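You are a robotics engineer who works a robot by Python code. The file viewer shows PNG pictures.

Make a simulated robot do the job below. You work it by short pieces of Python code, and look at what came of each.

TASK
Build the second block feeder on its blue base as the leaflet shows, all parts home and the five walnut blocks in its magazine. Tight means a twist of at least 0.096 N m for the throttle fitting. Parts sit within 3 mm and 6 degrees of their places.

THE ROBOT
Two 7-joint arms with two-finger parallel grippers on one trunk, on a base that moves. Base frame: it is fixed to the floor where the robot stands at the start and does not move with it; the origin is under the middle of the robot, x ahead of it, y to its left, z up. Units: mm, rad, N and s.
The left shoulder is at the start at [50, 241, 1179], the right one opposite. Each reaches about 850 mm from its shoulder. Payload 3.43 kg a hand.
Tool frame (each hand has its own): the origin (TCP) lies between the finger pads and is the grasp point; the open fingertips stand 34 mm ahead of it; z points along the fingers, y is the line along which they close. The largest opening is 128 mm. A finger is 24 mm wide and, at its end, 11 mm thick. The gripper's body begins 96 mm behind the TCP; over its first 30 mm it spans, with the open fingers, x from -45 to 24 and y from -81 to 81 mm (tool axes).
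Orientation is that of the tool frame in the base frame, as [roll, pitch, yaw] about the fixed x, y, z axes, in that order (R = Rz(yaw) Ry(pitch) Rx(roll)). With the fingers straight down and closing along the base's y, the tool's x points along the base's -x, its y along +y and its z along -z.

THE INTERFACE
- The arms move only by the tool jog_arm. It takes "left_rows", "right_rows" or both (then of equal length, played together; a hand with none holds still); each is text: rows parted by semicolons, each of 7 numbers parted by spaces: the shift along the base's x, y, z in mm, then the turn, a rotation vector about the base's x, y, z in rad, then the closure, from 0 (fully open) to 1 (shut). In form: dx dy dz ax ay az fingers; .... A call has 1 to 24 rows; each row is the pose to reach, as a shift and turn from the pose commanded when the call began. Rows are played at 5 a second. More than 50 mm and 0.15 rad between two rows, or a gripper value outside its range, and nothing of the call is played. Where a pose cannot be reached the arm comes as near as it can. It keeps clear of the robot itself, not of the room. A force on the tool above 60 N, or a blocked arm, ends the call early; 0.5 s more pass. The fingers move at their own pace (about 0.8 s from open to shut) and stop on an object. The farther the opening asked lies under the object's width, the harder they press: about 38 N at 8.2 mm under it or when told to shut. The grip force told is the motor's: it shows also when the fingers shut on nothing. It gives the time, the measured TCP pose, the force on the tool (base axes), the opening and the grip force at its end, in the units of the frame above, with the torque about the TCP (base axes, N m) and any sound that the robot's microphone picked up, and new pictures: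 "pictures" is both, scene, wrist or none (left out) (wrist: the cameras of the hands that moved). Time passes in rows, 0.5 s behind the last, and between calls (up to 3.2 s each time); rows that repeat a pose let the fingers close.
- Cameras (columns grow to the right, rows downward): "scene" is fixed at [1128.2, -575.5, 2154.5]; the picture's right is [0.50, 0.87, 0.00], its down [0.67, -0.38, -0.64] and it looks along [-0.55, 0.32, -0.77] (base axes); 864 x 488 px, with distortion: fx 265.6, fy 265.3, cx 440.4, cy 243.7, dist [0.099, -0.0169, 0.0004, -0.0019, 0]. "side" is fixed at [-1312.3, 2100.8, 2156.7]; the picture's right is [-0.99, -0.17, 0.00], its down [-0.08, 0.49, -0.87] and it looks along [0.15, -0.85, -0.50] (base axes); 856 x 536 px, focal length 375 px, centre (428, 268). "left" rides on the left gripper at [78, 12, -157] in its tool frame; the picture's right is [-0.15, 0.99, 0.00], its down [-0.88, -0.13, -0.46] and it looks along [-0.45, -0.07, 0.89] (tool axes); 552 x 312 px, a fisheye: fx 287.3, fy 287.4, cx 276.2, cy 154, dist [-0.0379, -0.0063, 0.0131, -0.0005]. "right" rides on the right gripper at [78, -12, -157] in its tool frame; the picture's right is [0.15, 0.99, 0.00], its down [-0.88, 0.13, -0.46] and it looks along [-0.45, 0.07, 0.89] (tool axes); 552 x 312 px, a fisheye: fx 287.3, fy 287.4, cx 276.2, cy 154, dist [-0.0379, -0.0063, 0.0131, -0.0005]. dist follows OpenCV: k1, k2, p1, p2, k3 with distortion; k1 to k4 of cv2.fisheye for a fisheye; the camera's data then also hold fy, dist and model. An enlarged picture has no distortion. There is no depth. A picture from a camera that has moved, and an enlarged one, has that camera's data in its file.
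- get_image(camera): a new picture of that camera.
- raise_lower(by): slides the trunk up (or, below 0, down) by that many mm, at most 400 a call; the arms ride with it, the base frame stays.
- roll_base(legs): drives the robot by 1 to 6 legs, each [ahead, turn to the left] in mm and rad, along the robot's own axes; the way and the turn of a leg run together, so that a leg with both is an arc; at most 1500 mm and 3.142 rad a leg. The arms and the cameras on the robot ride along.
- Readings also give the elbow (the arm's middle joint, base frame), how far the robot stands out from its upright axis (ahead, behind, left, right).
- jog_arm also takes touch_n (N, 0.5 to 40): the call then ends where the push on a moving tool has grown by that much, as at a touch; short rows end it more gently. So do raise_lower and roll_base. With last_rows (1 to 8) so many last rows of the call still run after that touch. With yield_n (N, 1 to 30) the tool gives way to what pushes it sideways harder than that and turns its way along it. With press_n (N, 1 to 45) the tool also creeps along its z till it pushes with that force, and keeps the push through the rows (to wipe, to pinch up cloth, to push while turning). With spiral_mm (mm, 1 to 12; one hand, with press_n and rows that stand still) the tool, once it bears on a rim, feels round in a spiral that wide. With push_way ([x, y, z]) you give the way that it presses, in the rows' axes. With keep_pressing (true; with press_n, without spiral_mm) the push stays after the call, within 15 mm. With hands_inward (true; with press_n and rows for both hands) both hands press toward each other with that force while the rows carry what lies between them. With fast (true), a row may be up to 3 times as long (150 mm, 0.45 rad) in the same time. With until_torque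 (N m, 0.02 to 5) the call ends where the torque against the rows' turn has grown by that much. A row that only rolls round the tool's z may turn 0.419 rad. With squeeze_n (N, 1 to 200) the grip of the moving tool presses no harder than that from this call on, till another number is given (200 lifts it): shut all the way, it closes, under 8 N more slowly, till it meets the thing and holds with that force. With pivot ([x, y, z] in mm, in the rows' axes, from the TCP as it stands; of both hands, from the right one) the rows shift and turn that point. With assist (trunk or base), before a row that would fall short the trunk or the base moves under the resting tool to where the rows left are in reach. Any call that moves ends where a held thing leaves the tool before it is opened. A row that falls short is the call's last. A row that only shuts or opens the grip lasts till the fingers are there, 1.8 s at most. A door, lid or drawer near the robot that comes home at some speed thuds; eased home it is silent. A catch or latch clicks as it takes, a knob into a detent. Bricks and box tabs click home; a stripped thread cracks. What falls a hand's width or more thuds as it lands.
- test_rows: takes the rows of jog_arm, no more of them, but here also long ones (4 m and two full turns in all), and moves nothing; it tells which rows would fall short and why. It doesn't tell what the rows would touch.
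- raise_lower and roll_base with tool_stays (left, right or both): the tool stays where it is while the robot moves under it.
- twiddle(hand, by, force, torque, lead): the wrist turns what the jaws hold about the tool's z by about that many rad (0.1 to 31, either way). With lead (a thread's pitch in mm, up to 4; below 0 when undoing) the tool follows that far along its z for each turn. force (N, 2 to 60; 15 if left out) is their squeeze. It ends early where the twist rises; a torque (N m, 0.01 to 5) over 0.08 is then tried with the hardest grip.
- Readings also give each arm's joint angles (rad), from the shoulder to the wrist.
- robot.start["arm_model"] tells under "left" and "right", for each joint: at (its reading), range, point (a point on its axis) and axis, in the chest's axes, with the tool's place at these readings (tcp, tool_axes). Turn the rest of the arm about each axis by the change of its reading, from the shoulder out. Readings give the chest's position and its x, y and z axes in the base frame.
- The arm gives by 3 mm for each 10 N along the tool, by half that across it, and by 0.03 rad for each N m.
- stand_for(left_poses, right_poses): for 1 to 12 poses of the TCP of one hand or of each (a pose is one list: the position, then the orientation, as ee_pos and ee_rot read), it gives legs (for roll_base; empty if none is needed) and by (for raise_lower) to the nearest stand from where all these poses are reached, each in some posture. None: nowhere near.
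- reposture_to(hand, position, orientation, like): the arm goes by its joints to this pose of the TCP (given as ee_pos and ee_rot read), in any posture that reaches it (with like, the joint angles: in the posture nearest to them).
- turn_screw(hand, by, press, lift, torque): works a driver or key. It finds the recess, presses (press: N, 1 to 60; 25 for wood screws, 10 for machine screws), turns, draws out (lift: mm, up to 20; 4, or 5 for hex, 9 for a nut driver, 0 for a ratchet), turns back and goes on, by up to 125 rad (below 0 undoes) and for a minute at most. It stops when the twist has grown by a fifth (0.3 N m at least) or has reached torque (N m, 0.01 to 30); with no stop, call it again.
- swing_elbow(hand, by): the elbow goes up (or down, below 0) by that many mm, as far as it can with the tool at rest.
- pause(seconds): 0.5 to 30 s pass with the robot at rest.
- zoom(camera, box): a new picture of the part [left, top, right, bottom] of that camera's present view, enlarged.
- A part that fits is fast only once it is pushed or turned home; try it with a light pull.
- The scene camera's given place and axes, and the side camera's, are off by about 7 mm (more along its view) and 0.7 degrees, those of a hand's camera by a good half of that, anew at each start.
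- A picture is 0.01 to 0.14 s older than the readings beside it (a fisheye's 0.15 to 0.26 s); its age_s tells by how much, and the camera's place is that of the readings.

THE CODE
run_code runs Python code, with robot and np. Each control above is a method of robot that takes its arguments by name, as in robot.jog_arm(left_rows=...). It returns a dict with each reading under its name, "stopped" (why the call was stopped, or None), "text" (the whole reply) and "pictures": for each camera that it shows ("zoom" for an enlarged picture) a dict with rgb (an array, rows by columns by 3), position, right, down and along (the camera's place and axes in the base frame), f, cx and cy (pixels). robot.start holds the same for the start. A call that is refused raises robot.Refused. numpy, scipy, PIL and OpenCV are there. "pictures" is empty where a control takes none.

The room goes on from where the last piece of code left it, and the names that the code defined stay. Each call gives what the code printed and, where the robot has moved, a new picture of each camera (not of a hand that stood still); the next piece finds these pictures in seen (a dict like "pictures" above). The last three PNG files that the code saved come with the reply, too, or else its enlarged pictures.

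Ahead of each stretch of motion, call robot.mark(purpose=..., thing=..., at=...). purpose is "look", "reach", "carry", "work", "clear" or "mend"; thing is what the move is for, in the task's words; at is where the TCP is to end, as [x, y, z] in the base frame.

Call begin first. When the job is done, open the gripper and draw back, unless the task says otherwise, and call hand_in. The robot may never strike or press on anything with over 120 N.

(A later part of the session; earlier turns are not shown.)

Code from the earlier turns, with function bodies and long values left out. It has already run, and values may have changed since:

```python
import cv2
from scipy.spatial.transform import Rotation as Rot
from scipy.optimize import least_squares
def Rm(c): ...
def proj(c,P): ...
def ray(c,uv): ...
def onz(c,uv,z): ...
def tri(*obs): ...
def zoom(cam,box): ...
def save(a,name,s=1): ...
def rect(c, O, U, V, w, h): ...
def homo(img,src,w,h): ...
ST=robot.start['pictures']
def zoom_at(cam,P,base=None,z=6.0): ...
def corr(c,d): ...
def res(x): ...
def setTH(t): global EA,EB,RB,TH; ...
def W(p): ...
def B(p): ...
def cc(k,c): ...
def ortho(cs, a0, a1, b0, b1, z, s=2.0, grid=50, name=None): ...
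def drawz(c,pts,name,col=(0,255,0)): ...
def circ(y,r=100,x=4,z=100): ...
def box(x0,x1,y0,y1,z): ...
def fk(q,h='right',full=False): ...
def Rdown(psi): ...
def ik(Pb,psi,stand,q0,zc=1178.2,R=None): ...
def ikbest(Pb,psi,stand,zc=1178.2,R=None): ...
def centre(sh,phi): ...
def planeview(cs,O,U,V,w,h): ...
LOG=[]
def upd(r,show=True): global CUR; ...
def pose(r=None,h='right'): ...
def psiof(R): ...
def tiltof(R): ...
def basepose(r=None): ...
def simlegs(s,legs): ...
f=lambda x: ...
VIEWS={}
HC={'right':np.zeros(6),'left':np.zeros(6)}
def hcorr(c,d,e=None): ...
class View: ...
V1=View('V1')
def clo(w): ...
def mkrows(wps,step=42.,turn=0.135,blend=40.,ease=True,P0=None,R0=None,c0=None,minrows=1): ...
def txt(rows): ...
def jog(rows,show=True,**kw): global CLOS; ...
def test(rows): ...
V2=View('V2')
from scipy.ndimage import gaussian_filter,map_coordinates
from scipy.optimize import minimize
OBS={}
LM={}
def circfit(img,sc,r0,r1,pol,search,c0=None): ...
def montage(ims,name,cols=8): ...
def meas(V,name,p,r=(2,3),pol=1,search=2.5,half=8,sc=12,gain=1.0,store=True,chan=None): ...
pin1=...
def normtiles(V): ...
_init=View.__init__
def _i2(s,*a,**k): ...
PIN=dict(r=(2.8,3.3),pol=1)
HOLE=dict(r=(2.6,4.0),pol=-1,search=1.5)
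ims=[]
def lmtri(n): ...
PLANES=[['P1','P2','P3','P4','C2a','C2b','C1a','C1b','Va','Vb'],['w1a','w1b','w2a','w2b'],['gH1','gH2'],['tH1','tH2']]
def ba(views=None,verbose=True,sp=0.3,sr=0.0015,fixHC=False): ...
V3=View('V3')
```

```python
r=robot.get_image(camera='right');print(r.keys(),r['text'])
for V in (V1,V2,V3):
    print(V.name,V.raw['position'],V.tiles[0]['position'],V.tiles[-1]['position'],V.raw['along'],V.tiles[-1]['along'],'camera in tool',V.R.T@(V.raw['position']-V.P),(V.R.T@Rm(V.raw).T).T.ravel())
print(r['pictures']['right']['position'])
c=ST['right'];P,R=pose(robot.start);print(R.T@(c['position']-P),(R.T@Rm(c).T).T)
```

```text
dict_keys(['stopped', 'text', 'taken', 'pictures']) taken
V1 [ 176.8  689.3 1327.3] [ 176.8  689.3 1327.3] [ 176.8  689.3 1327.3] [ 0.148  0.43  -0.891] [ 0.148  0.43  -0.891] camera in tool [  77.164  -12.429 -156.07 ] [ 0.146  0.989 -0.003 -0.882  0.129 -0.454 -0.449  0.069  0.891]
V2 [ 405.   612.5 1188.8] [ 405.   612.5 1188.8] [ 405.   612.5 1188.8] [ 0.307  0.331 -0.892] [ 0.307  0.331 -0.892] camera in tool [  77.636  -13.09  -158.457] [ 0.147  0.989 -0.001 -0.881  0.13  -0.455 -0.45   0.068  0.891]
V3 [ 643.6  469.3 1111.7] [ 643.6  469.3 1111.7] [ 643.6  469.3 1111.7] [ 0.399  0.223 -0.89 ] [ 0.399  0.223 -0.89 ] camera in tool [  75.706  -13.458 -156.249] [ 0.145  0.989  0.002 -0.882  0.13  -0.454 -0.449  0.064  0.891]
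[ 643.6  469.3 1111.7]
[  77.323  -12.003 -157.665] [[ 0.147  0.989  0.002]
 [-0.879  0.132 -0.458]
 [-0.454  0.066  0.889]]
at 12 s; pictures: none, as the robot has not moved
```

```python
r=upd(robot.pause(seconds=0.5));c=robot.get_image(camera='right')['pictures']['right'];P,R=pose()
print(c['position'],R.T@(c['position']-P),(R.T@Rm(c).T).T.ravel())
c=ST['left'];P,R=pose(robot.start,'left');print(R.T@(c['position']-P),(R.T@Rm(c).T).T.ravel())
ims=[]
for n,p in {'gH1':(813.4,219.7),'gH2':(944.8,221.6),'eye':(728,458),'spc':(786,168.3),'tH1':(928.5,366)}.items(): ims.append(meas(V3,n,(*p,835),**HOLE)[1])
# outer rims
ims.append(meas(V3,'eye',(728,458,835),r=(7,8.6),pol=1,search=1.5)[1])
ims.append(meas(V2,'eye',(723.7,459.1,838),r=(7,8.6),pol=1,search=1.5)[1])
ims.append(meas(V1,'eye',(723.7,459.1,838),r=(7,8.6),pol=1,search=1.5)[1])
yel=lambda im: np.clip(im[...,0]-0.6*im[...,2],0,255)
for V in(V1,V2,V3): ims.append(meas(V,'nut',(711,414.4,837),r=(11.5,13),pol=1,search=3.5,sc=8,chan=yel)[1])
for V,p in((V1,(811,345,840)),(V3,(819.8,336,835))): ims.append(meas(V,'nut2',p,r=(11.5,13),pol=1,search=2,sc=8,chan=yel)[1])
for V,p in((V1,(781,176.5,840)),(V2,(781,172.3,845)),(V3,(786,168.3,835))): ims.append(meas(V,'spc',p,r=(7.3,8.6),pol=1,search=2)[1])
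montage(ims,'v.png',6)
```

```text
t=12.8 stop=None TCP(b)=[844.36 224.72 955.7 ] psi=-179.75 tilt=[ 0.29 -0.03] F(b)=[ 0.3 -0.1  0. ] T(b)=[ 0.03 -0.04  0.02] w=63.6 g=0.1
   q [ 1.54  1.74 -1.49  1.76 -1.56  1.62 -2.4 ] elbow [ 611.   40. 1176.] chest [ 234.1  439.3 1174. ]
[ 642.9  470.5 1112.7] [  75.705  -12.393 -157.373] [ 0.145  0.989  0.001 -0.881  0.13  -0.454 -0.45   0.065  0.891]
[  76.622   13.346 -155.302] [-0.148  0.989  0.001 -0.88  -0.132 -0.457 -0.451 -0.068  0.89 ]
at 13 s; pictures: scene, right, side, v.png
```

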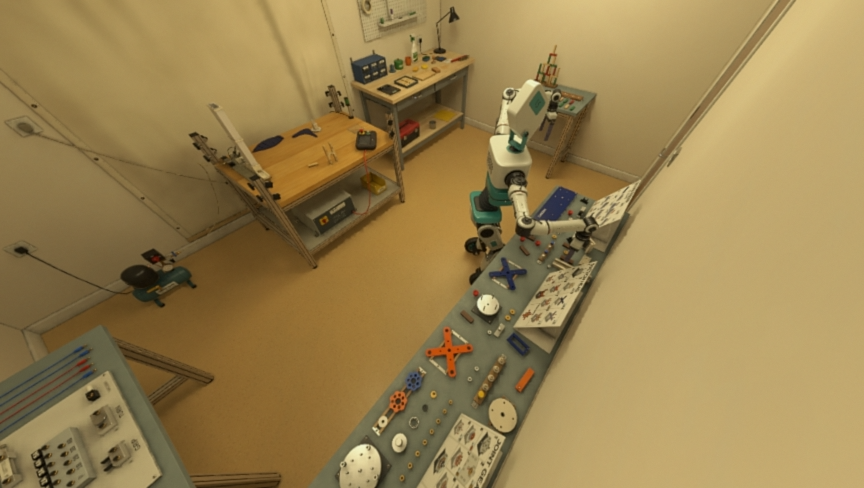

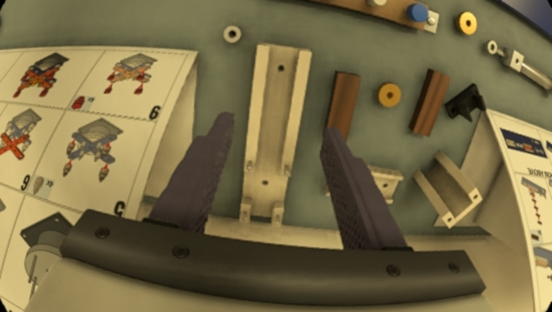

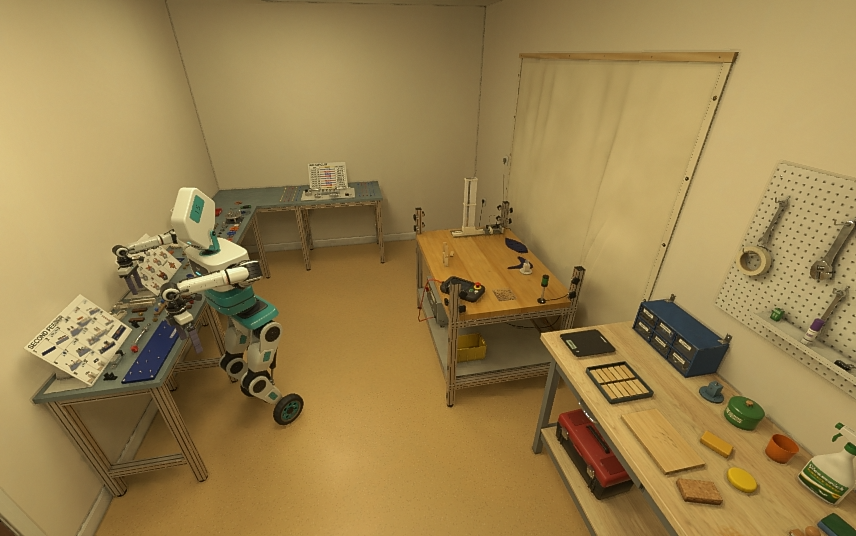

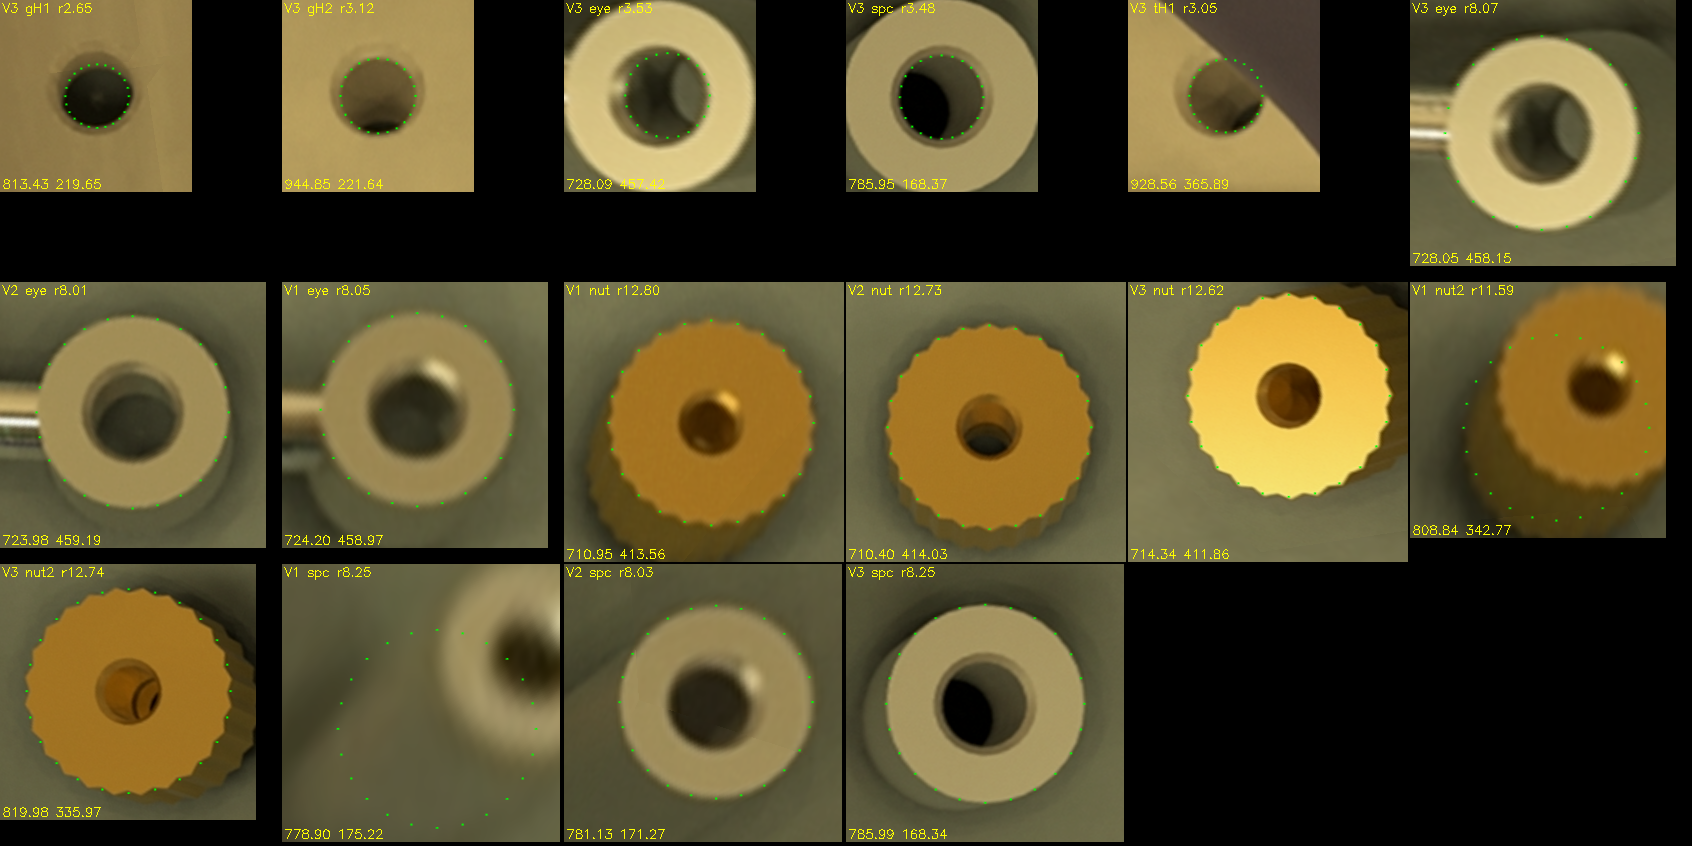

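```python
def orth(M): U,_,Vt=np.linalg.svd(M);return U@Vt
MOUNT={'right':(np.array([77.5,-12.2,-157.]),orth(np.array([[0.147,0.989,0],[-0.881,0.131,-0.455],[-0.450,0.067,0.891]]))),
       'left':(np.array([77.5,12.2,-157.]),orth(np.array([[-0.147,0.989,0],[-0.881,-0.131,-0.455],[-0.450,-0.067,0.891]])))}
def rebase(V):
    p,M=MOUNT[V.hand];V.given=dict(V.raw);V.raw=dict(V.raw);V.raw['position']=V.P+V.R@p
    V.raw['right'],V.raw['down'],V.raw['along']=M@V.R.T
def _i3(s,*a,**k): _init(s,*a,**k);normtiles(s);rebase(s);s.sp=0.3;s.sr=0.002
View.__init__=_i3
for V,sp,sr in((V1,1.0,.003),(V2,4,.01),(V3,2,.008)): rebase(V);V.sp=sp;V.sr=sr;V.e[:]=0
V4=View('V4',vs=(0,66,132,190))
import inspect
def ba(views=None,verbose=True,fixHC=False):
    vs=views or [v for v in VIEWS if any(k[0]==v for k in OBS)];ob=[(v,n,d) for (v,n),d in OBS.items() if v in vs]
    ns=[n for n in sorted({n for _,n,_ in ob}) if sum(1 for o in ob if o[1]==n)>1]
    ob=[o for o in ob if o[1] in ns];X0=np.array([lmtri(n) for n in ns]);hands=['right','left']
    vi=np.array([vs.index(o[0]) for o in ob]);ni=np.array([ns.index(o[1]) for o in ob]);Dd=np.array([o[2] for o in ob])
    H0=np.array([HC[h] for h in hands]);SE=np.array([[VIEWS[v].sp]*3+[VIEWS[v].sr]*3 for v in vs])
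    def un(x): return x[:12].reshape(2,6),x[12:12+6*len(vs)].reshape(-1,6),x[12+6*len(vs):].reshape(-1,3)
    def rr(x):
        h,e,X=un(x);cs=[hcorr(VIEWS[v].raw,h[hands.index(VIEWS[v].hand)],e[i]) for i,v in enumerate(vs)]
        Ms=np.array([Rm(c) for c in cs]);Cs=np.array([c['position'] for c in cs])
        Q=np.einsum('nij,nj->ni',Ms[vi],W(X)[ni]-Cs[vi]);dist=np.linalg.norm(Q,axis=1)
        return np.cross(Q/dist[:,None],Dd)*dist[:,None],dist
    arm=np.array([VIEWS[v].P-VIEWS[v].raw['position'] for v in vs])
    def f(x):
        h,e,X=un(x);r,dist=rr(x);e2=e.copy();e2[:,:3]+=np.cross(e[:,3:],arm)
        r=[(r/(0.06+dist[:,None]*0.0003)).ravel(),(e2/SE).ravel()]
        r.append(((h-H0)/np.array([.001]*3+[1e-6]*3)).ravel() if fixHC else (h/np.array([3.]*3+[0.007]*3)).ravel())
        for pl in PLANES:
            z=np.array([X[ns.index(n),2] for n in pl if n in ns])
            if len(z)>1: r.append((z-z.mean())/0.08)
        if FING and not fixHC:
            p,M=MOUNT['right'];Cp=p+M.T@h[0][:3];Mc=M.T@Rot.from_rotvec(h[0][3:]).as_matrix()
            for d,T,sg in FING: r.append(np.cross(Mc@d,T-Cp)/sg)
        return np.concatenate(r)
    x0=np.r_[H0.ravel(),np.array([VIEWS[v].e for v in vs]).ravel(),X0.ravel()]
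    s=least_squares(f,x0,x_scale=np.r_[np.tile([1,1,1,.002,.002,.002],2+len(vs)),np.ones(X0.size)],loss='soft_l1',f_scale=2.)
    h,e,X=un(s.x)
    for i,k in enumerate(hands): HC[k]=h[i]
    for i,v in enumerate(vs): VIEWS[v].e=e[i]
    for n,p in zip(ns,X): LM[n]=p
    r=np.linalg.norm(rr(s.x)[0],axis=1)
    if verbose:
        sd=np.sqrt(np.diag(np.linalg.inv(s.jac.T@s.jac)))
        print('HC',HC['right'][:3],np.degrees(HC['right'][3:]),'sd',sd[:3],np.degrees(sd[3:6]),'rms',np.sqrt((r**2).mean()).round(3))
        for i,v in list(enumerate(vs))[-10:]: print(' ',v,B(e[i,:3]+np.cross(e[i,3:],arm[i])),np.degrees(B(e[i,3:])))
        print('  worst',[(ob[i][0],ob[i][1],round(float(r[i]),2)) for i in np.argsort(-r)[:5]])
    return ns
FING=[]
for k in [('V1','nut2'),('V1','spc'),('V3','tH1'),('V3','gH1')]: OBS.pop(k,None)
ims=[]
ims.append(meas(V1,'nut2',(816,336,837),r=(12,13),pol=1,search=4,sc=8,chan=yel)[1])
ims.append(meas(V1,'spc',(784,170,843),r=(7.5,8.6),pol=1,search=4,sc=8)[1])
ims.append(meas(V4,'nut2',(819.8,336,835),r=(12,13),pol=1,search=3,sc=8,chan=yel)[1])
ims.append(meas(V4,'nut',(714,412,837),r=(12,13),pol=1,search=3.5,sc=8,chan=yel)[1])
ims.append(meas(V4,'spc',(786,168.3,835),r=(7.5,8.6),pol=1,search=3,sc=8)[1])
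ims.append(meas(V4,'eye',(728,458,835),r=(7.5,8.6),pol=1,search=3,sc=8)[1])
for n,p in {'gH1':(813.4,219.7),'gH2':(944.8,221.6),'tH1':(928.5,366)}.items(): ims.append(meas(V4,n,(*p,835),r=(2.6,4),pol=-1,search=3)[1])
montage(ims,'v.png',5)
for n in ba(): print(n,LM[n])
a=zoom('right',[200,95,260,155]);b=zoom('right',[300,105,360,165]);save(np.hstack([a['rgb'],b['rgb']]),'f.png',1.5);FA,FB=a,b
```

```text
HC [-0.273 -0.595 -0.302] [ 0.201 -0.027 -0.044] sd [2.695 2.917 2.979] [0.21  0.21  0.221] rms 0.292
  V1 [ 0.071 -0.085  0.139] [-0.051 -0.181  0.145]
  V2 [0.767 0.491 1.27 ] [-0.032 -0.08   0.038]
  V3 [0.555 2.352 1.003] [-0.701  0.549 -0.08 ]
  V4 [-0.02  -0.041 -0.042] [ 0.095  0.028 -0.054]
  worst [('V4', 'eye', 1.73), ('V4', 'nut', 0.62), ('V1', 'eye', 0.34), ('V3', 'eye', 0.32), ('V3', 'nut', 0.3)]
C1a [644.088 865.826 845.08 ]
C1b [604.069 865.809 845.076]
C2a [643.819 792.833 845.085]
C2b [603.871 792.903 845.087]
P1 [622.847 469.001 845.081]
P2 [622.95  518.905 845.084]
P3 [623.134 584.641 845.081]
P4 [623.567 716.957 845.084]
Va [556.837 778.499 845.08 ]
Vb [557.199 870.416 845.077]
eye [726.562 461.912 836.691]
gH1 [813.347 223.972 833.024]
gH2 [945.822 226.366 833.018]
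nut [712.514 417.001 838.06 ]
nut2 [818.685 339.859 837.732]
port1 [728.616 505.393 844.035]
spc [784.86  173.489 843.634]
tH1 [930.951 373.886 830.75 ]
w1a [598.502 398.251 912.809]
w1b [597.691 359.958 912.814]
at 13 s; pictures: v.png, f.png
```

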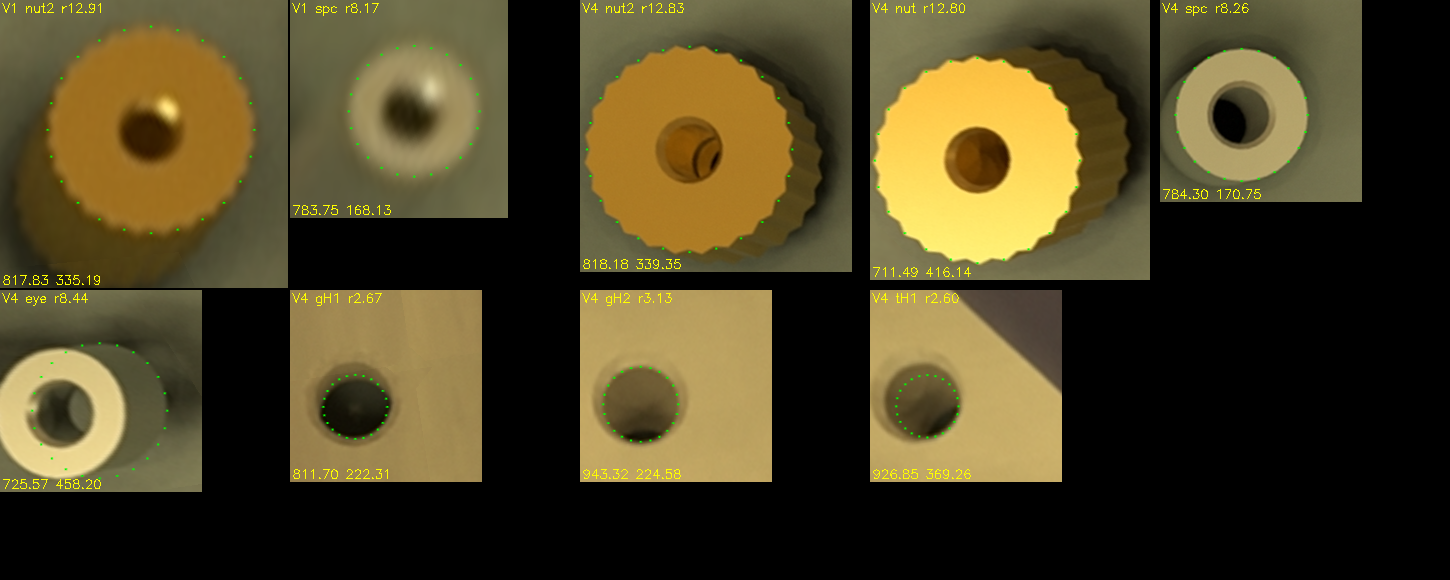

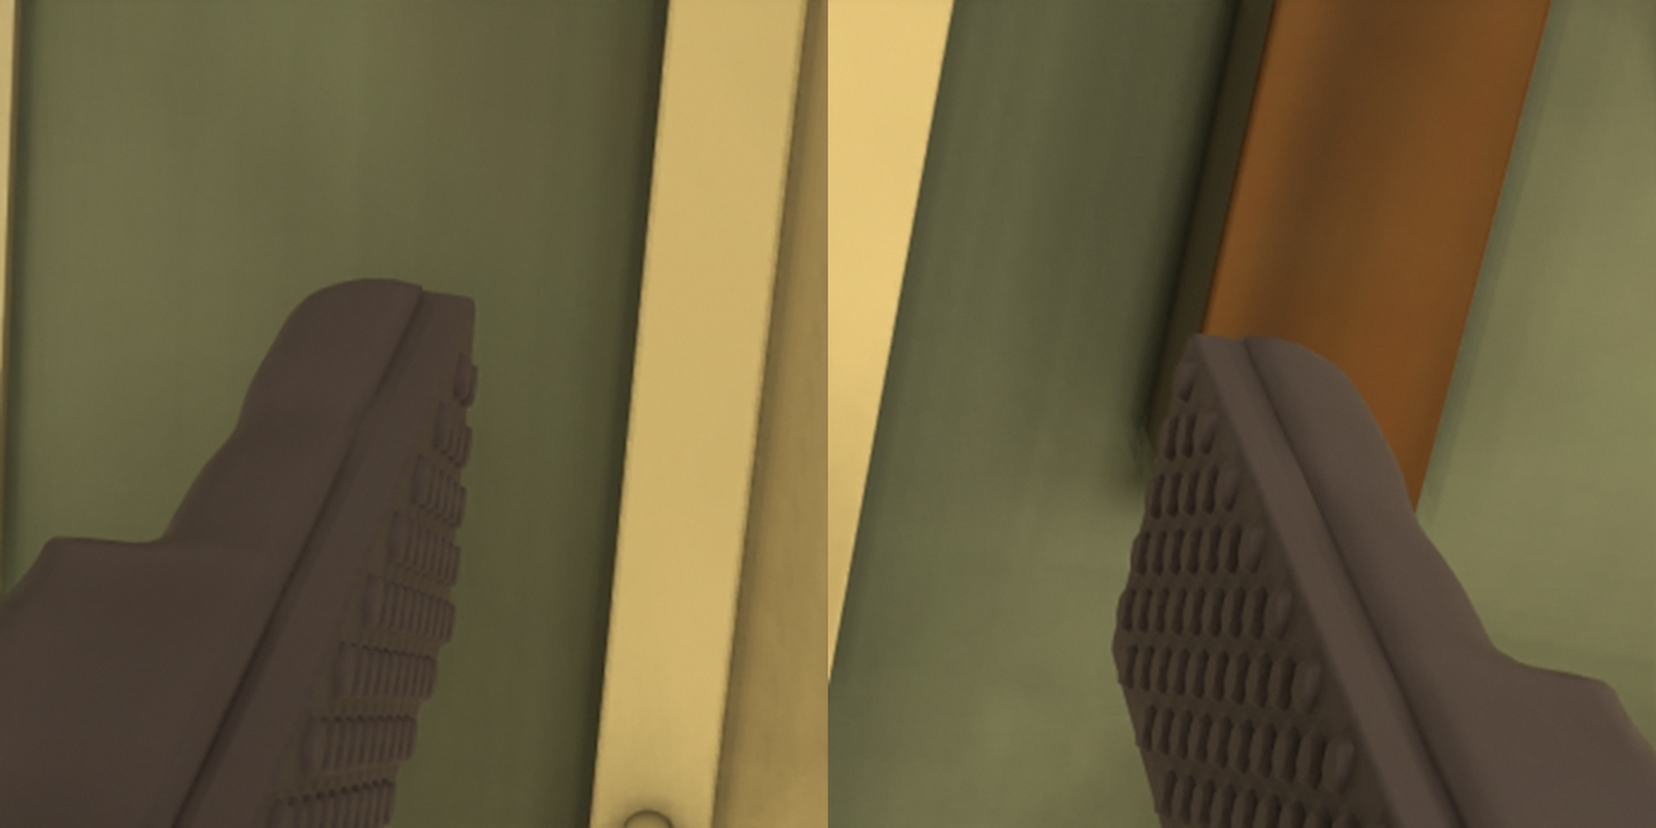

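```python
def Qof(t,uv): d=np.array([(uv[0]-t['cx'])/t['f'],(uv[1]-t['cy'])/t['f'],1]);return d/np.linalg.norm(d)
def camtool(h='right'):
    p,M=MOUNT[h];return p+M.T@HC[h][:3],M.T@Rot.from_rotvec(HC[h][3:]).as_matrix()
def toolhit(d,z):
    C,Mc=camtool();d=Mc@d;return C+d*(z-C[2])/d[2]
for t,uv in[(FA,(473/1.5,297/1.5)),(FB,(370/1.5,336/1.5)),(FB,(286/1.5,650/1.5)),(FA,(423/1.5,290/1.5)),(FB,(417/1.5,341/1.5))]: print(toolhit(Qof(t,uv),34))
def toolview(V,x0,x1,y0,y1,z,sc=10,grid=5,name=None,gain=1.):
    w=int((y1-y0)*sc);h=int((x1-x0)*sc);ii,jj=np.meshgrid(np.arange(w),np.arange(h));C,Mc=camtool(V.hand)
    out=np.ascontiguousarray(V.sampleQ((np.c_[x1-jj.ravel()/sc,y0+ii.ravel()/sc,np.full(w*h,z)]-C)@Mc).reshape(h,w,3))
    if gain!=1: out=(255*(out/255.)**(1/gain)).astype(np.uint8)
    if grid:
        for a in np.arange(np.ceil(x0/grid)*grid,x1,grid):
            y=int(round((x1-a)*sc))
            if y<h: out[y,::6]=255;cv2.putText(out,'%g'%a,(2,y-2),0,0.38,(255,255,0),1)
        for b in np.arange(np.ceil(y0/grid)*grid,y1,grid):
            x=int(round((b-y0)*sc))
            if x<w: out[::6,x]=255;cv2.putText(out,'%g'%b,(x+2,11),0,0.38,(0,255,255),1)
    if name: save(out,name)
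    return out
save(np.vstack([toolview(V,-20,20,-80,80,34,gain=1.3) for V in(V1,V4)]),'f.png')
meas(V4,'eye',LM['eye'],r=(7.5,8.6),pol=1,search=3,sc=8)
for n in ba(): print(n,LM[n])
```

```text
[  9.785 -32.28   34.   ]
[ 9.268 34.703 34.   ]
[-14.423  34.249  34.   ]
[  9.779 -35.511  34.   ]
[ 9.382 37.86  34.   ]
HC [-0.336 -0.481 -0.253] [ 0.137 -0.136 -0.129] sd [2.7   2.905 2.976] [0.207 0.2   0.219] rms 0.065
  V1 [ 0.075 -0.066  0.187] [-0.015 -0.032  0.071]
  V2 [0.573 0.615 1.508] [ 0.046  0.024 -0.024]
  V3 [0.131 0.071 0.064] [ 0.211  0.236 -0.031]
  V4 [-0.013  0.001 -0.027] [-0.015 -0.001 -0.023]
  worst [('V2', 'gH1', 0.25), ('V4', 'gH1', 0.13), ('V1', 'nut2', 0.13), ('V2', 'gH2', 0.11), ('V2', 'spc', 0.11)]
C1a [644.631 865.523 845.429]
C1b [604.629 865.533 845.424]
C2a [644.311 792.572 845.434]
C2b [604.379 792.669 845.436]
P1 [623.129 468.882 845.427]
P2 [623.264 518.775 845.431]
P3 [623.492 584.491 845.428]
P4 [624.015 716.749 845.432]
Va [557.354 778.304 845.428]
Vb [557.783 870.169 845.425]
eye [726.827 461.861 837.536]
gH1 [814.034 223.176 832.611]
gH2 [946.826 225.619 832.615]
nut [712.945 416.59  837.497]
nut2 [819.365 339.212 837.221]
port1 [728.935 505.199 844.317]
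spc [785.55  172.543 843.039]
tH1 [931.527 373.24  830.343]
w1a [598.746 398.149 913.016]
w1b [597.91  359.843 913.021]
at 13 s; pictures: f.png
```

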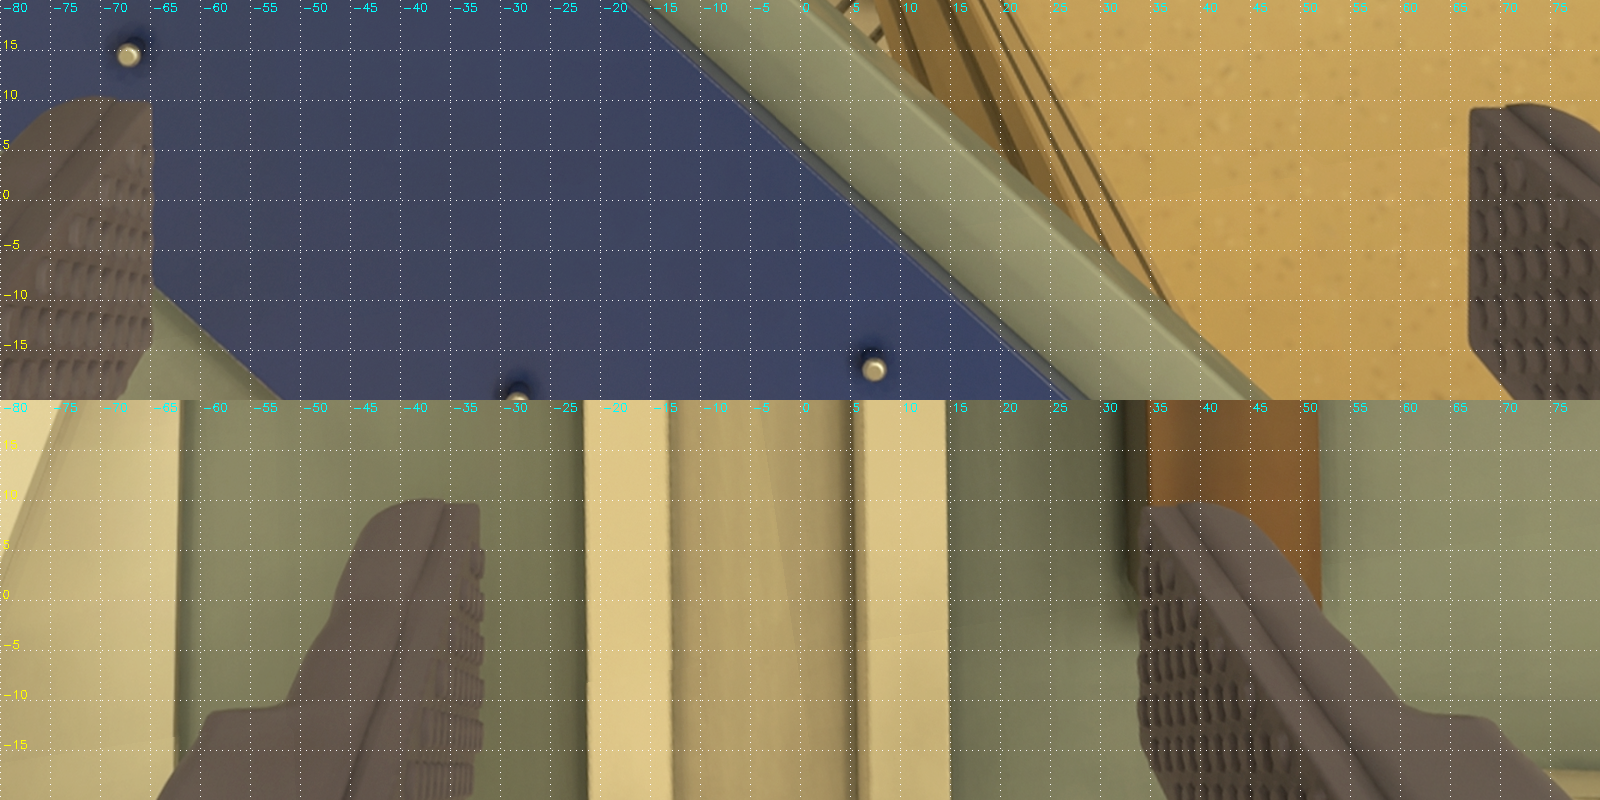

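```python
C,Mc=camtool()
def dirT(x,y,z=34): d=(np.array([x,y,z])-C)@Mc;return d/np.linalg.norm(d)
FING=[(dirT(9.9,-64.8),np.array([11.9,-64.8,34]),.2),(dirT(9.25,66.9),np.array([11.9,64.8,34]),.2),(dirT(-14.7,66.8),np.array([-11.9,64.8,34]),.25),
      (dirT(9.7,-32.1),np.array([11.9,-32.75,34]),.2),(dirT(9.35,34.3),np.array([11.9,32.75,34]),.2),(dirT(-14.4,33.9),np.array([-11.9,32.75,34]),.3)]
for n in ba(): print(n,LM[n])
print(camtool()[0])
V4.top(770,1020,100,320,LM['gH1'][2]+17,sc=5,grid=10,name='v.png');V2.top(770,1020,100,320,LM['gH1'][2]+17,sc=5,grid=10,name='v2.png');
```

```text
HC [-1.135 -2.714  1.64 ] [ 0.221 -0.07  -0.272] sd [0.583 0.682 0.377] [0.191 0.154 0.085] rms 0.066
  V1 [-0.387 -0.44   0.043] [0.004 0.005 0.002]
  V2 [0.29  0.412 1.508] [ 0.057  0.025 -0.084]
  V3 [0.181 0.113 0.084] [ 0.222  0.242 -0.077]
  V4 [ 0.028  0.033 -0.014] [ 0.002  0.    -0.067]
  worst [('V2', 'gH1', 0.25), ('V1', 'nut2', 0.14), ('V4', 'gH1', 0.13), ('V2', 'spc', 0.11), ('V2', 'gH2', 0.1)]
C1a [642.319 862.955 843.288]
C1b [602.431 862.944 843.285]
C2a [642.138 790.224 843.293]
C2b [602.314 790.292 843.297]
P1 [621.602 467.275 843.29 ]
P2 [621.647 517.072 843.293]
P3 [621.756 582.651 843.29 ]
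P4 [622.036 714.594 843.293]
Va [555.429 775.93  843.291]
Vb [555.699 867.542 843.287]
eye [725.061 460.43  835.363]
gH1 [812.583 222.316 830.31 ]
gH2 [945.022 225.023 830.31 ]
nut [711.293 415.22  835.339]
nut2 [817.666 338.156 834.948]
port1 [727.113 503.694 842.094]
spc [784.245 171.73  840.848]
tH1 [929.509 372.313 827.954]
w1a [597.466 396.689 910.909]
w1b [596.699 358.453 910.915]
[  78.986  -13.568 -154.305]
at 13 s; pictures: v.png, v2.png
```

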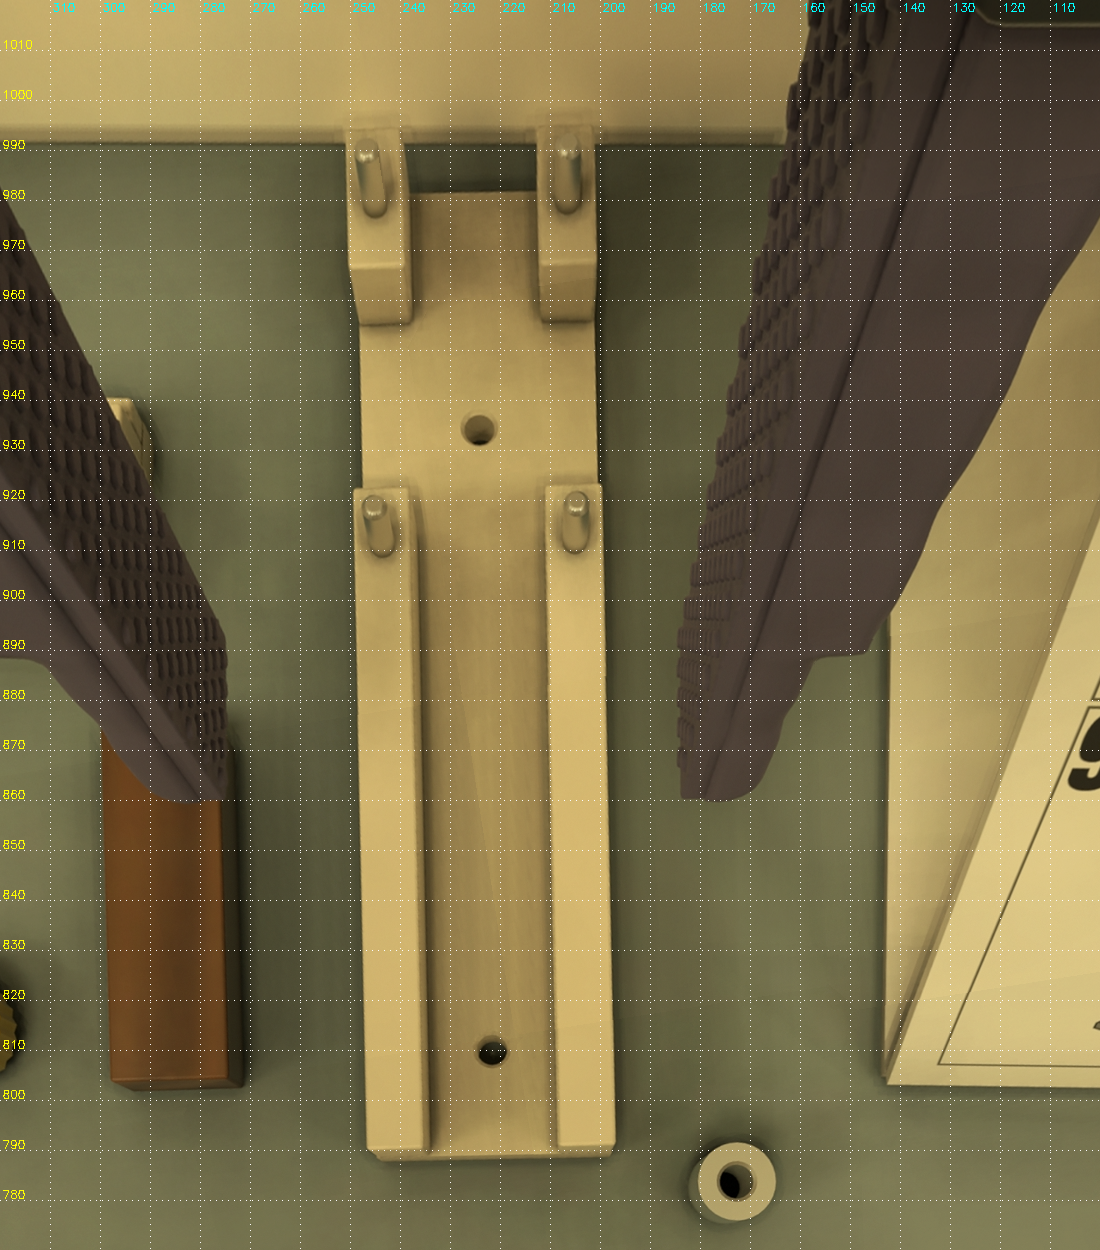

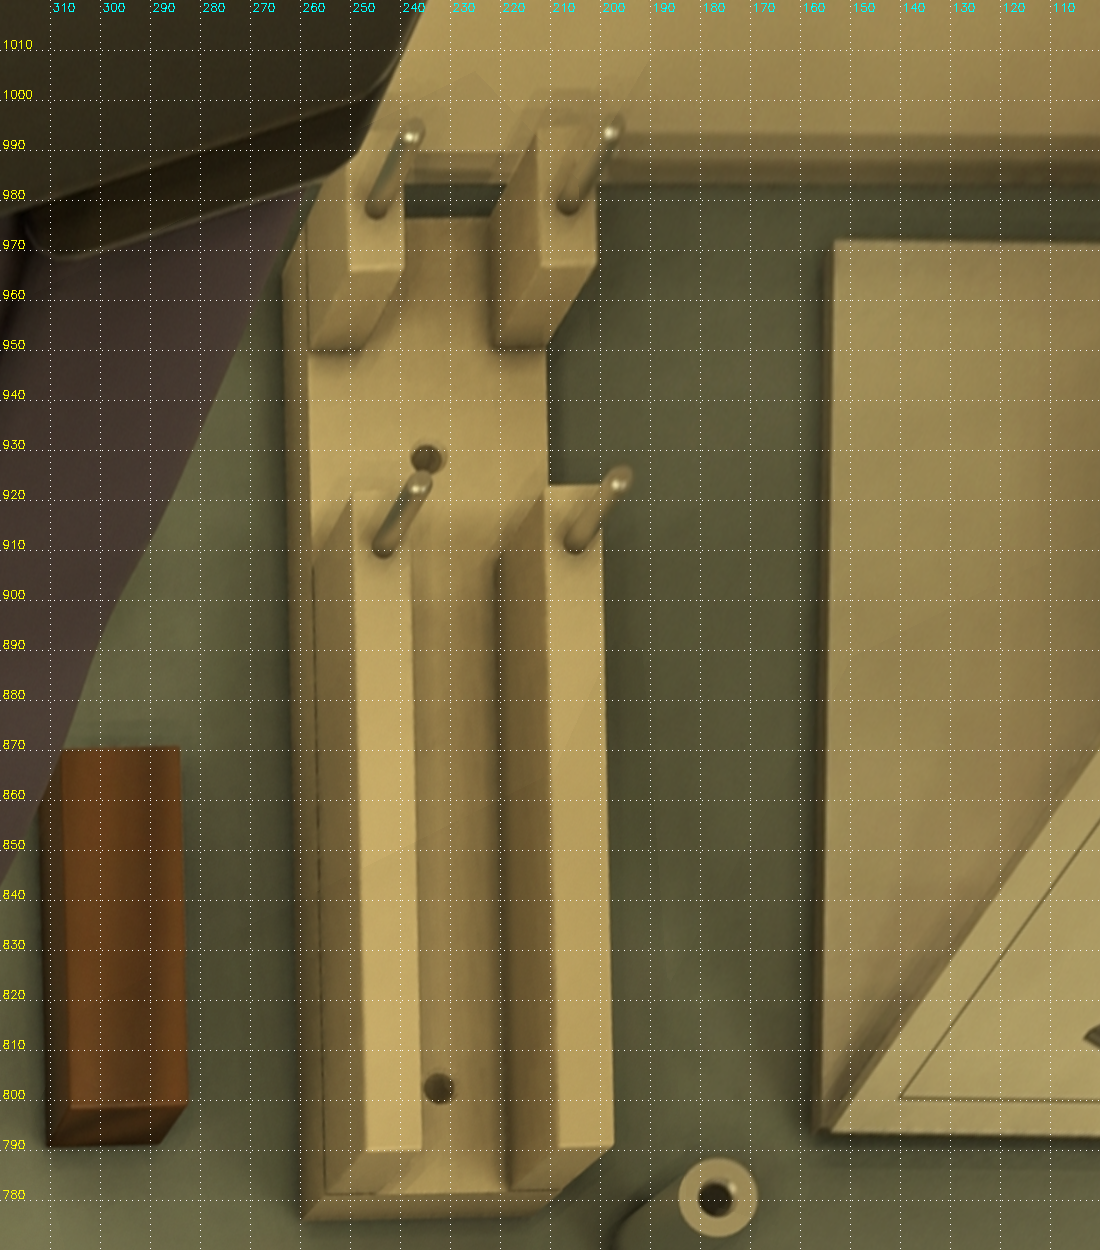

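```python
ZT=822.0
def settle(t=0.5,show=True): return upd(robot.pause(seconds=t),show)
g1,g2=LM['gH1'],LM['gH2'];ang=np.degrees(np.arctan2(*(g2-g1)[1::-1]));pg=g1+(g2-g1)*(870-g1[0])/(g2[0]-g1[0]);print(ang,pg)
jog(mkrows([((pg[0],pg[1],905),180+ang,60),((pg[0],pg[1],860.5),180+ang,60)],step=30,blend=15))
settle()
V5=View('V5',us=(130,200,270,340),vs=(0,66,132,190))
toolview(V5,-130,100,-60,60,V5.P[2]-847.3,sc=5,grid=10,name='v.png');
```

```text
1.1711422162462541 [870.   223.49 830.31]
t=14.2 stop=None TCP(b)=[871.47 224.29 878.9 ] psi=-179.35 tilt=[ 0.37 -1.98] F(b)=[-3.2 -1.5 37.3] T(b)=[-1.58  0.27  0.08] w=59.6 g=0.9
   q [ 1.4   1.64 -1.61  1.62 -1.6   1.38 -2.44] elbow [ 634.   62. 1176.] chest [ 230.4  439.5 1174.7]
   > right joints allow a turn about the tool's z of: [5.411, -0.524]
t=14.7 stop=None TCP(b)=[871.44 224.51 878.6 ] psi=-179.41 tilt=[ 0.37 -2.32] F(b)=[-3.3 -0.  36. ] T(b)=[-1.47  0.26  0.03] w=59.7 g=0.6
   q [ 1.4   1.64 -1.61  1.62 -1.6   1.39 -2.44] elbow [ 638.   60. 1174.] chest [ 230.1  439.3 1173.3]
at 15 s; pictures: scene, right, left, side, v.png
```

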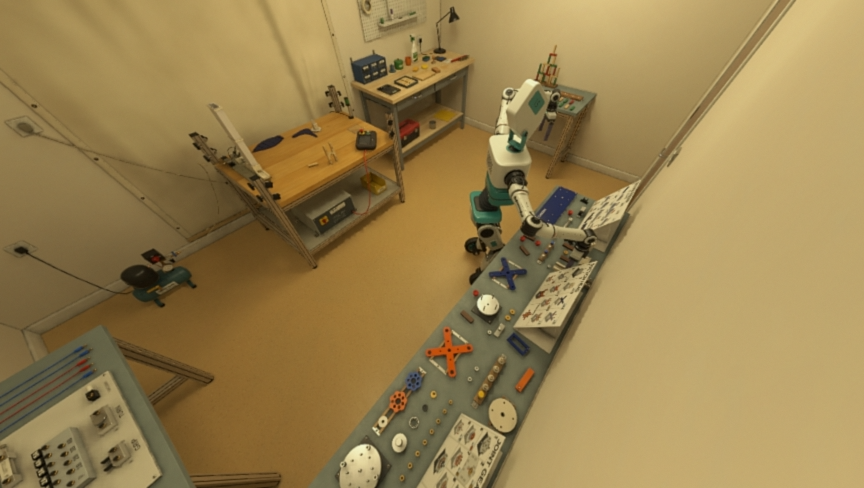

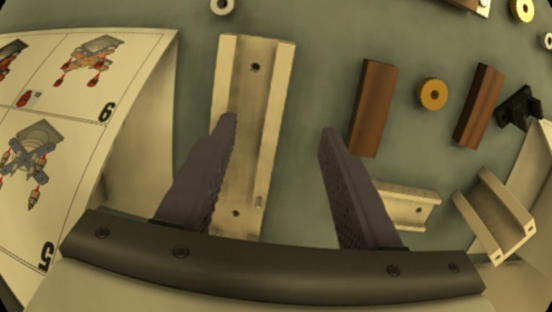

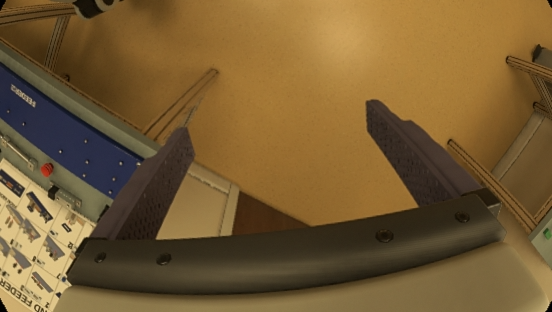

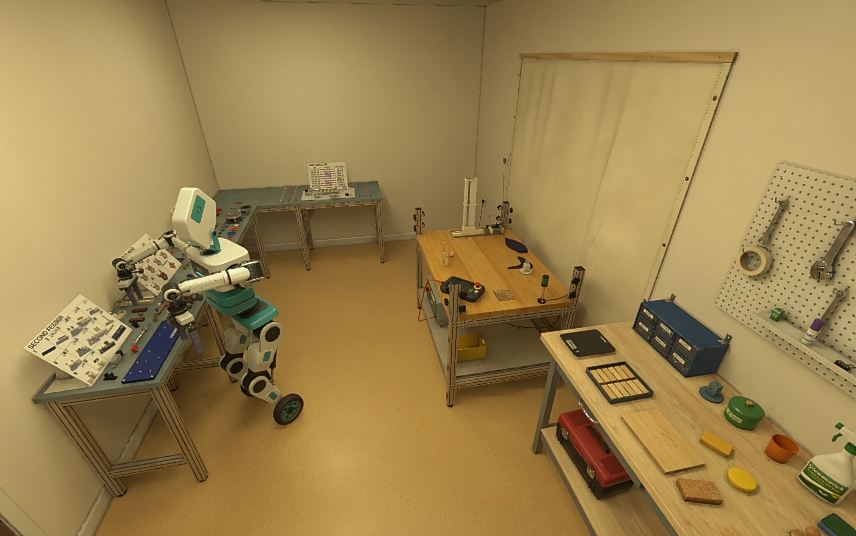

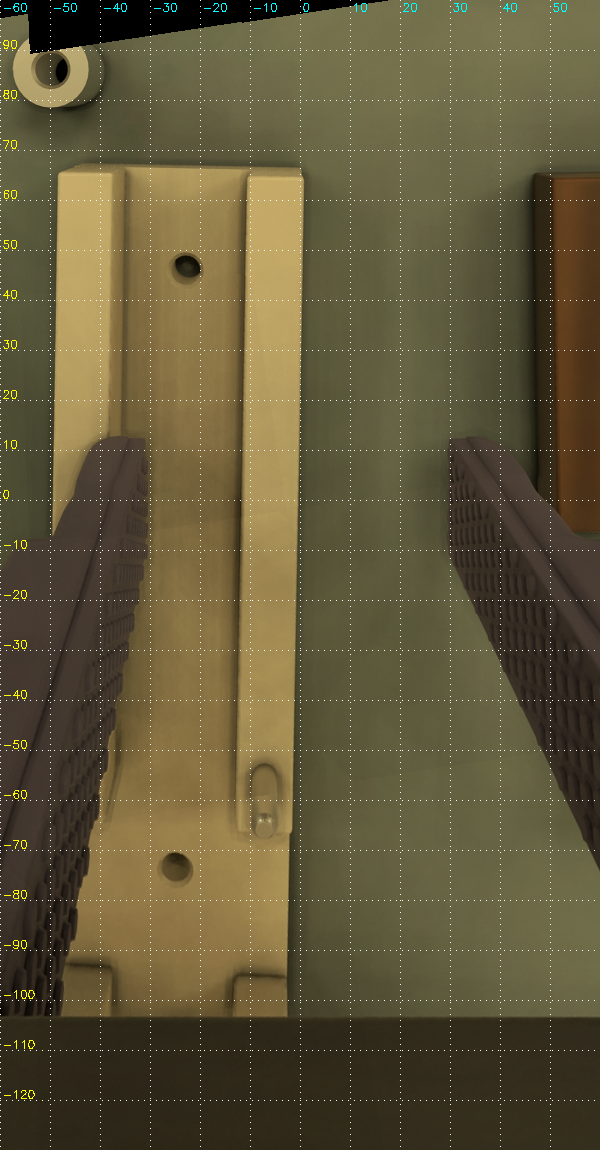

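```python
for l in LOG[-4:]: print(l['clock'],l['robot x, y, heading'],l['chest position'],l['chest axes'],l['left_ee_pos'],l['right_ee_pos'],l['right_ee_rot'],l['right_joint angles'])
for l in LOG[-4:]:
    p,Rt=fk(np.array(l['right_joint angles']));A=np.array(l['chest axes']).T;print('FK',B(np.array(l['chest position'])+A@p),B(l['right_ee_pos']))
print(B(V5.given['position']),B(V5.raw['position']),B(V4.given['position']),B(V4.raw['position']))
P,R=pose()
def fingers(P,R,w):
    out=[]
    for s in(-1,1):
        out.append(P+np.array([[12,s*w/2,-96],[12,s*w/2,34],[-12,s*w/2,34],[-12,s*w/2,-96]])@R.T)
        out.append(P+np.array([[12,s*w/2,34],[12,s*(w/2+11),34],[-12,s*(w/2+11),34],[-12,s*w/2,34]])@R.T)
    out.append(P+np.array([[24,81,-96],[24,-81,-96],[-45,-81,-96],[-45,81,-96],[24,81,-96]])@R.T)
    return out
A1=cc('side',zoom_at('side',P+[0,0,40]));A2=cc('scene',zoom_at('scene',P+[0,0,40]))
gl=[W([[790.5,247,847.3],[995,251,847.3],[995,201.5,847.3],[790.5,197.4,847.3],[790.5,247,847.3]])]
drawz(A1,fingers(P,R,60)+gl,'a1.png');drawz(A2,fingers(P,R,60)+gl,'a2.png')
```

```text
12.3 [61.6, 495.4, 1.092] [63.2, 493.8, 1174.0] [[0.4647, 0.8855, 0.0], [-0.8855, 0.4647, 0.0], [0.0, 0.0, 1.0]] [-129.6, 1053.6, 1122.8] [709.8, 509.4, 955.7] [3.14, 0.003, -2.775] [1.541, 1.745, -1.492, 1.759, -1.557, 1.618, -2.405]
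12.8 [61.6, 495.4, 1.092] [63.2, 493.8, 1174.0] [[0.4647, 0.8855, 0.0], [-0.8855, 0.4647, 0.0], [0.0, 0.0, 1.0]] [-129.6, 1053.7, 1122.8] [709.9, 509.4, 955.7] [-3.141, 0.005, -2.775] [1.541, 1.745, -1.491, 1.761, -1.56, 1.618, -2.403]
14.2 [61.6, 495.4, 1.092] [59.7, 492.6, 1174.7] [[0.4648, 0.8854, 0.0021], [-0.8854, 0.4648, -0.0038], [-0.0043, -0.0001, 1.0]] [-133.3, 1053.6, 1120.6] [735.4, 518.6, 878.9] [-3.107, 0.006, -2.768] [1.4, 1.639, -1.609, 1.616, -1.595, 1.381, -2.445]
14.7 [61.6, 495.4, 1.092] [59.5, 492.3, 1173.3] [[0.4647, 0.8855, 0.0021], [-0.8855, 0.4647, -0.0039], [-0.0044, -0.0001, 1.0]] [-133.4, 1053.5, 1120.5] [735.3, 518.8, 878.6] [-3.101, 0.006, -2.769] [1.4, 1.635, -1.607, 1.618, -1.6, 1.388, -2.438]
FK [845.908 225.596 955.217] [844.267 224.76  955.7  ]
FK [846.207 225.641 955.531] [844.361 224.725 955.7  ]
FK [871.727 224.935 879.075] [871.466 224.29  878.9  ]
FK [871.211 225.667 878.172] [871.443 224.512 878.6  ]
[ 792.596  218.786 1036.   ] [ 793.065  217.887 1035.498] [ 767.923  212.097 1112.7  ] [ 766.129  212.282 1112.318]
at 15 s; pictures: a1.png, a2.png
```

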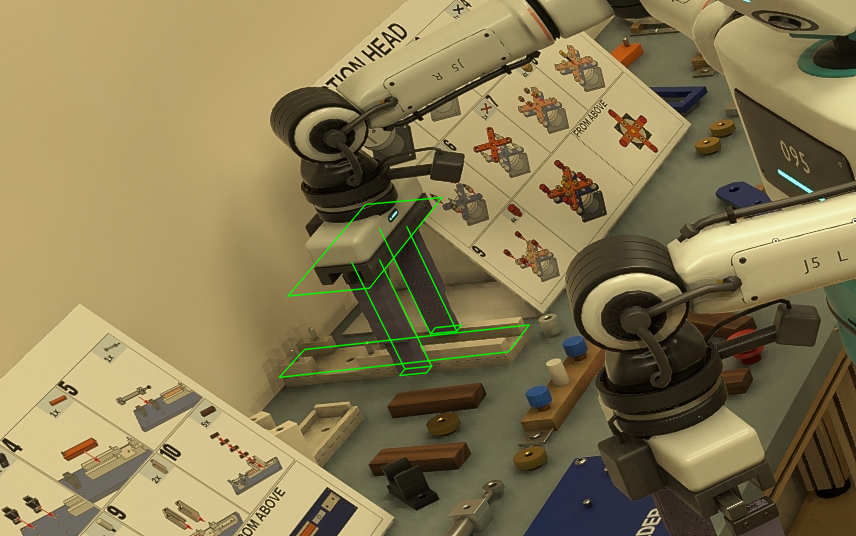

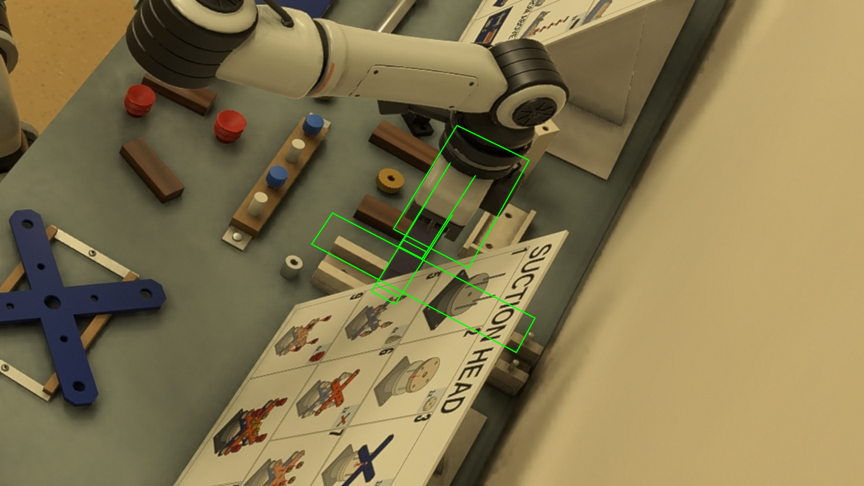

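```python
CMD=(W([pg[0],pg[1],860.5]),Rdown(180+ang))
def go(wps,cmd=False,show=True,kw=None,**k):
    """follow waypoints; cmd=True counts from the last commanded pose, else from the measured one"""
    global CMD
    P0,R0=CMD if cmd else pose()
    rows=mkrows(wps,P0=P0,R0=R0,**k);r=jog(rows,show=show,**(kw or {}))
    CMD=(P0+rows[-1,:3],Rot.from_rotvec(rows[-1,3:6]).as_matrix()@R0) if not r['stopped'] else pose()
    return r
robot.mark(purpose='mend',thing='guide channel of the feeder (has shifted)',at=list(W([890,225,900])))
go([((870,223.5,893),180,60),((890,225,902),180,108)],cmd=True,step=15,blend=6)
settle()
V6=View('V6',us=(0,66,130,200,270,340,400),vs=(0,66,132,190))
V6.top(770,1030,110,400,847.3,sc=4.5,grid=10,name='v.png');
```

```text
t=16.0 stop=None TCP(b)=[890.53 224.66 900.2 ] psi=179.84 tilt=[0.   0.21] F(b)=[-0.1  0.3  0.6] T(b)=[-0.03 -0.01 -0.03] w=107.9 g=0.1
   q [ 1.42  1.62 -1.54  1.54 -1.55  1.45 -2.5 ] elbow [ 642.   62. 1174.] chest [ 232.9  438.9 1174.5]
   > right joints allow a turn about the tool's z of: [5.411, -0.524]
t=16.5 stop=None TCP(b)=[890.46 224.47 900.2 ] psi=179.84 tilt=[0.06 0.21] F(b)=[-0.2 -0.  -0.1] T(b)=[-0.   -0.03  0.01] w=107.9 g=0.1
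   q [ 1.42  1.62 -1.55  1.54 -1.56  1.45 -2.5 ] elbow [ 640.   59. 1174.] chest [ 232.8  438.9 1174.6]
at 17 s; pictures: scene, right, left, side, v.png
```

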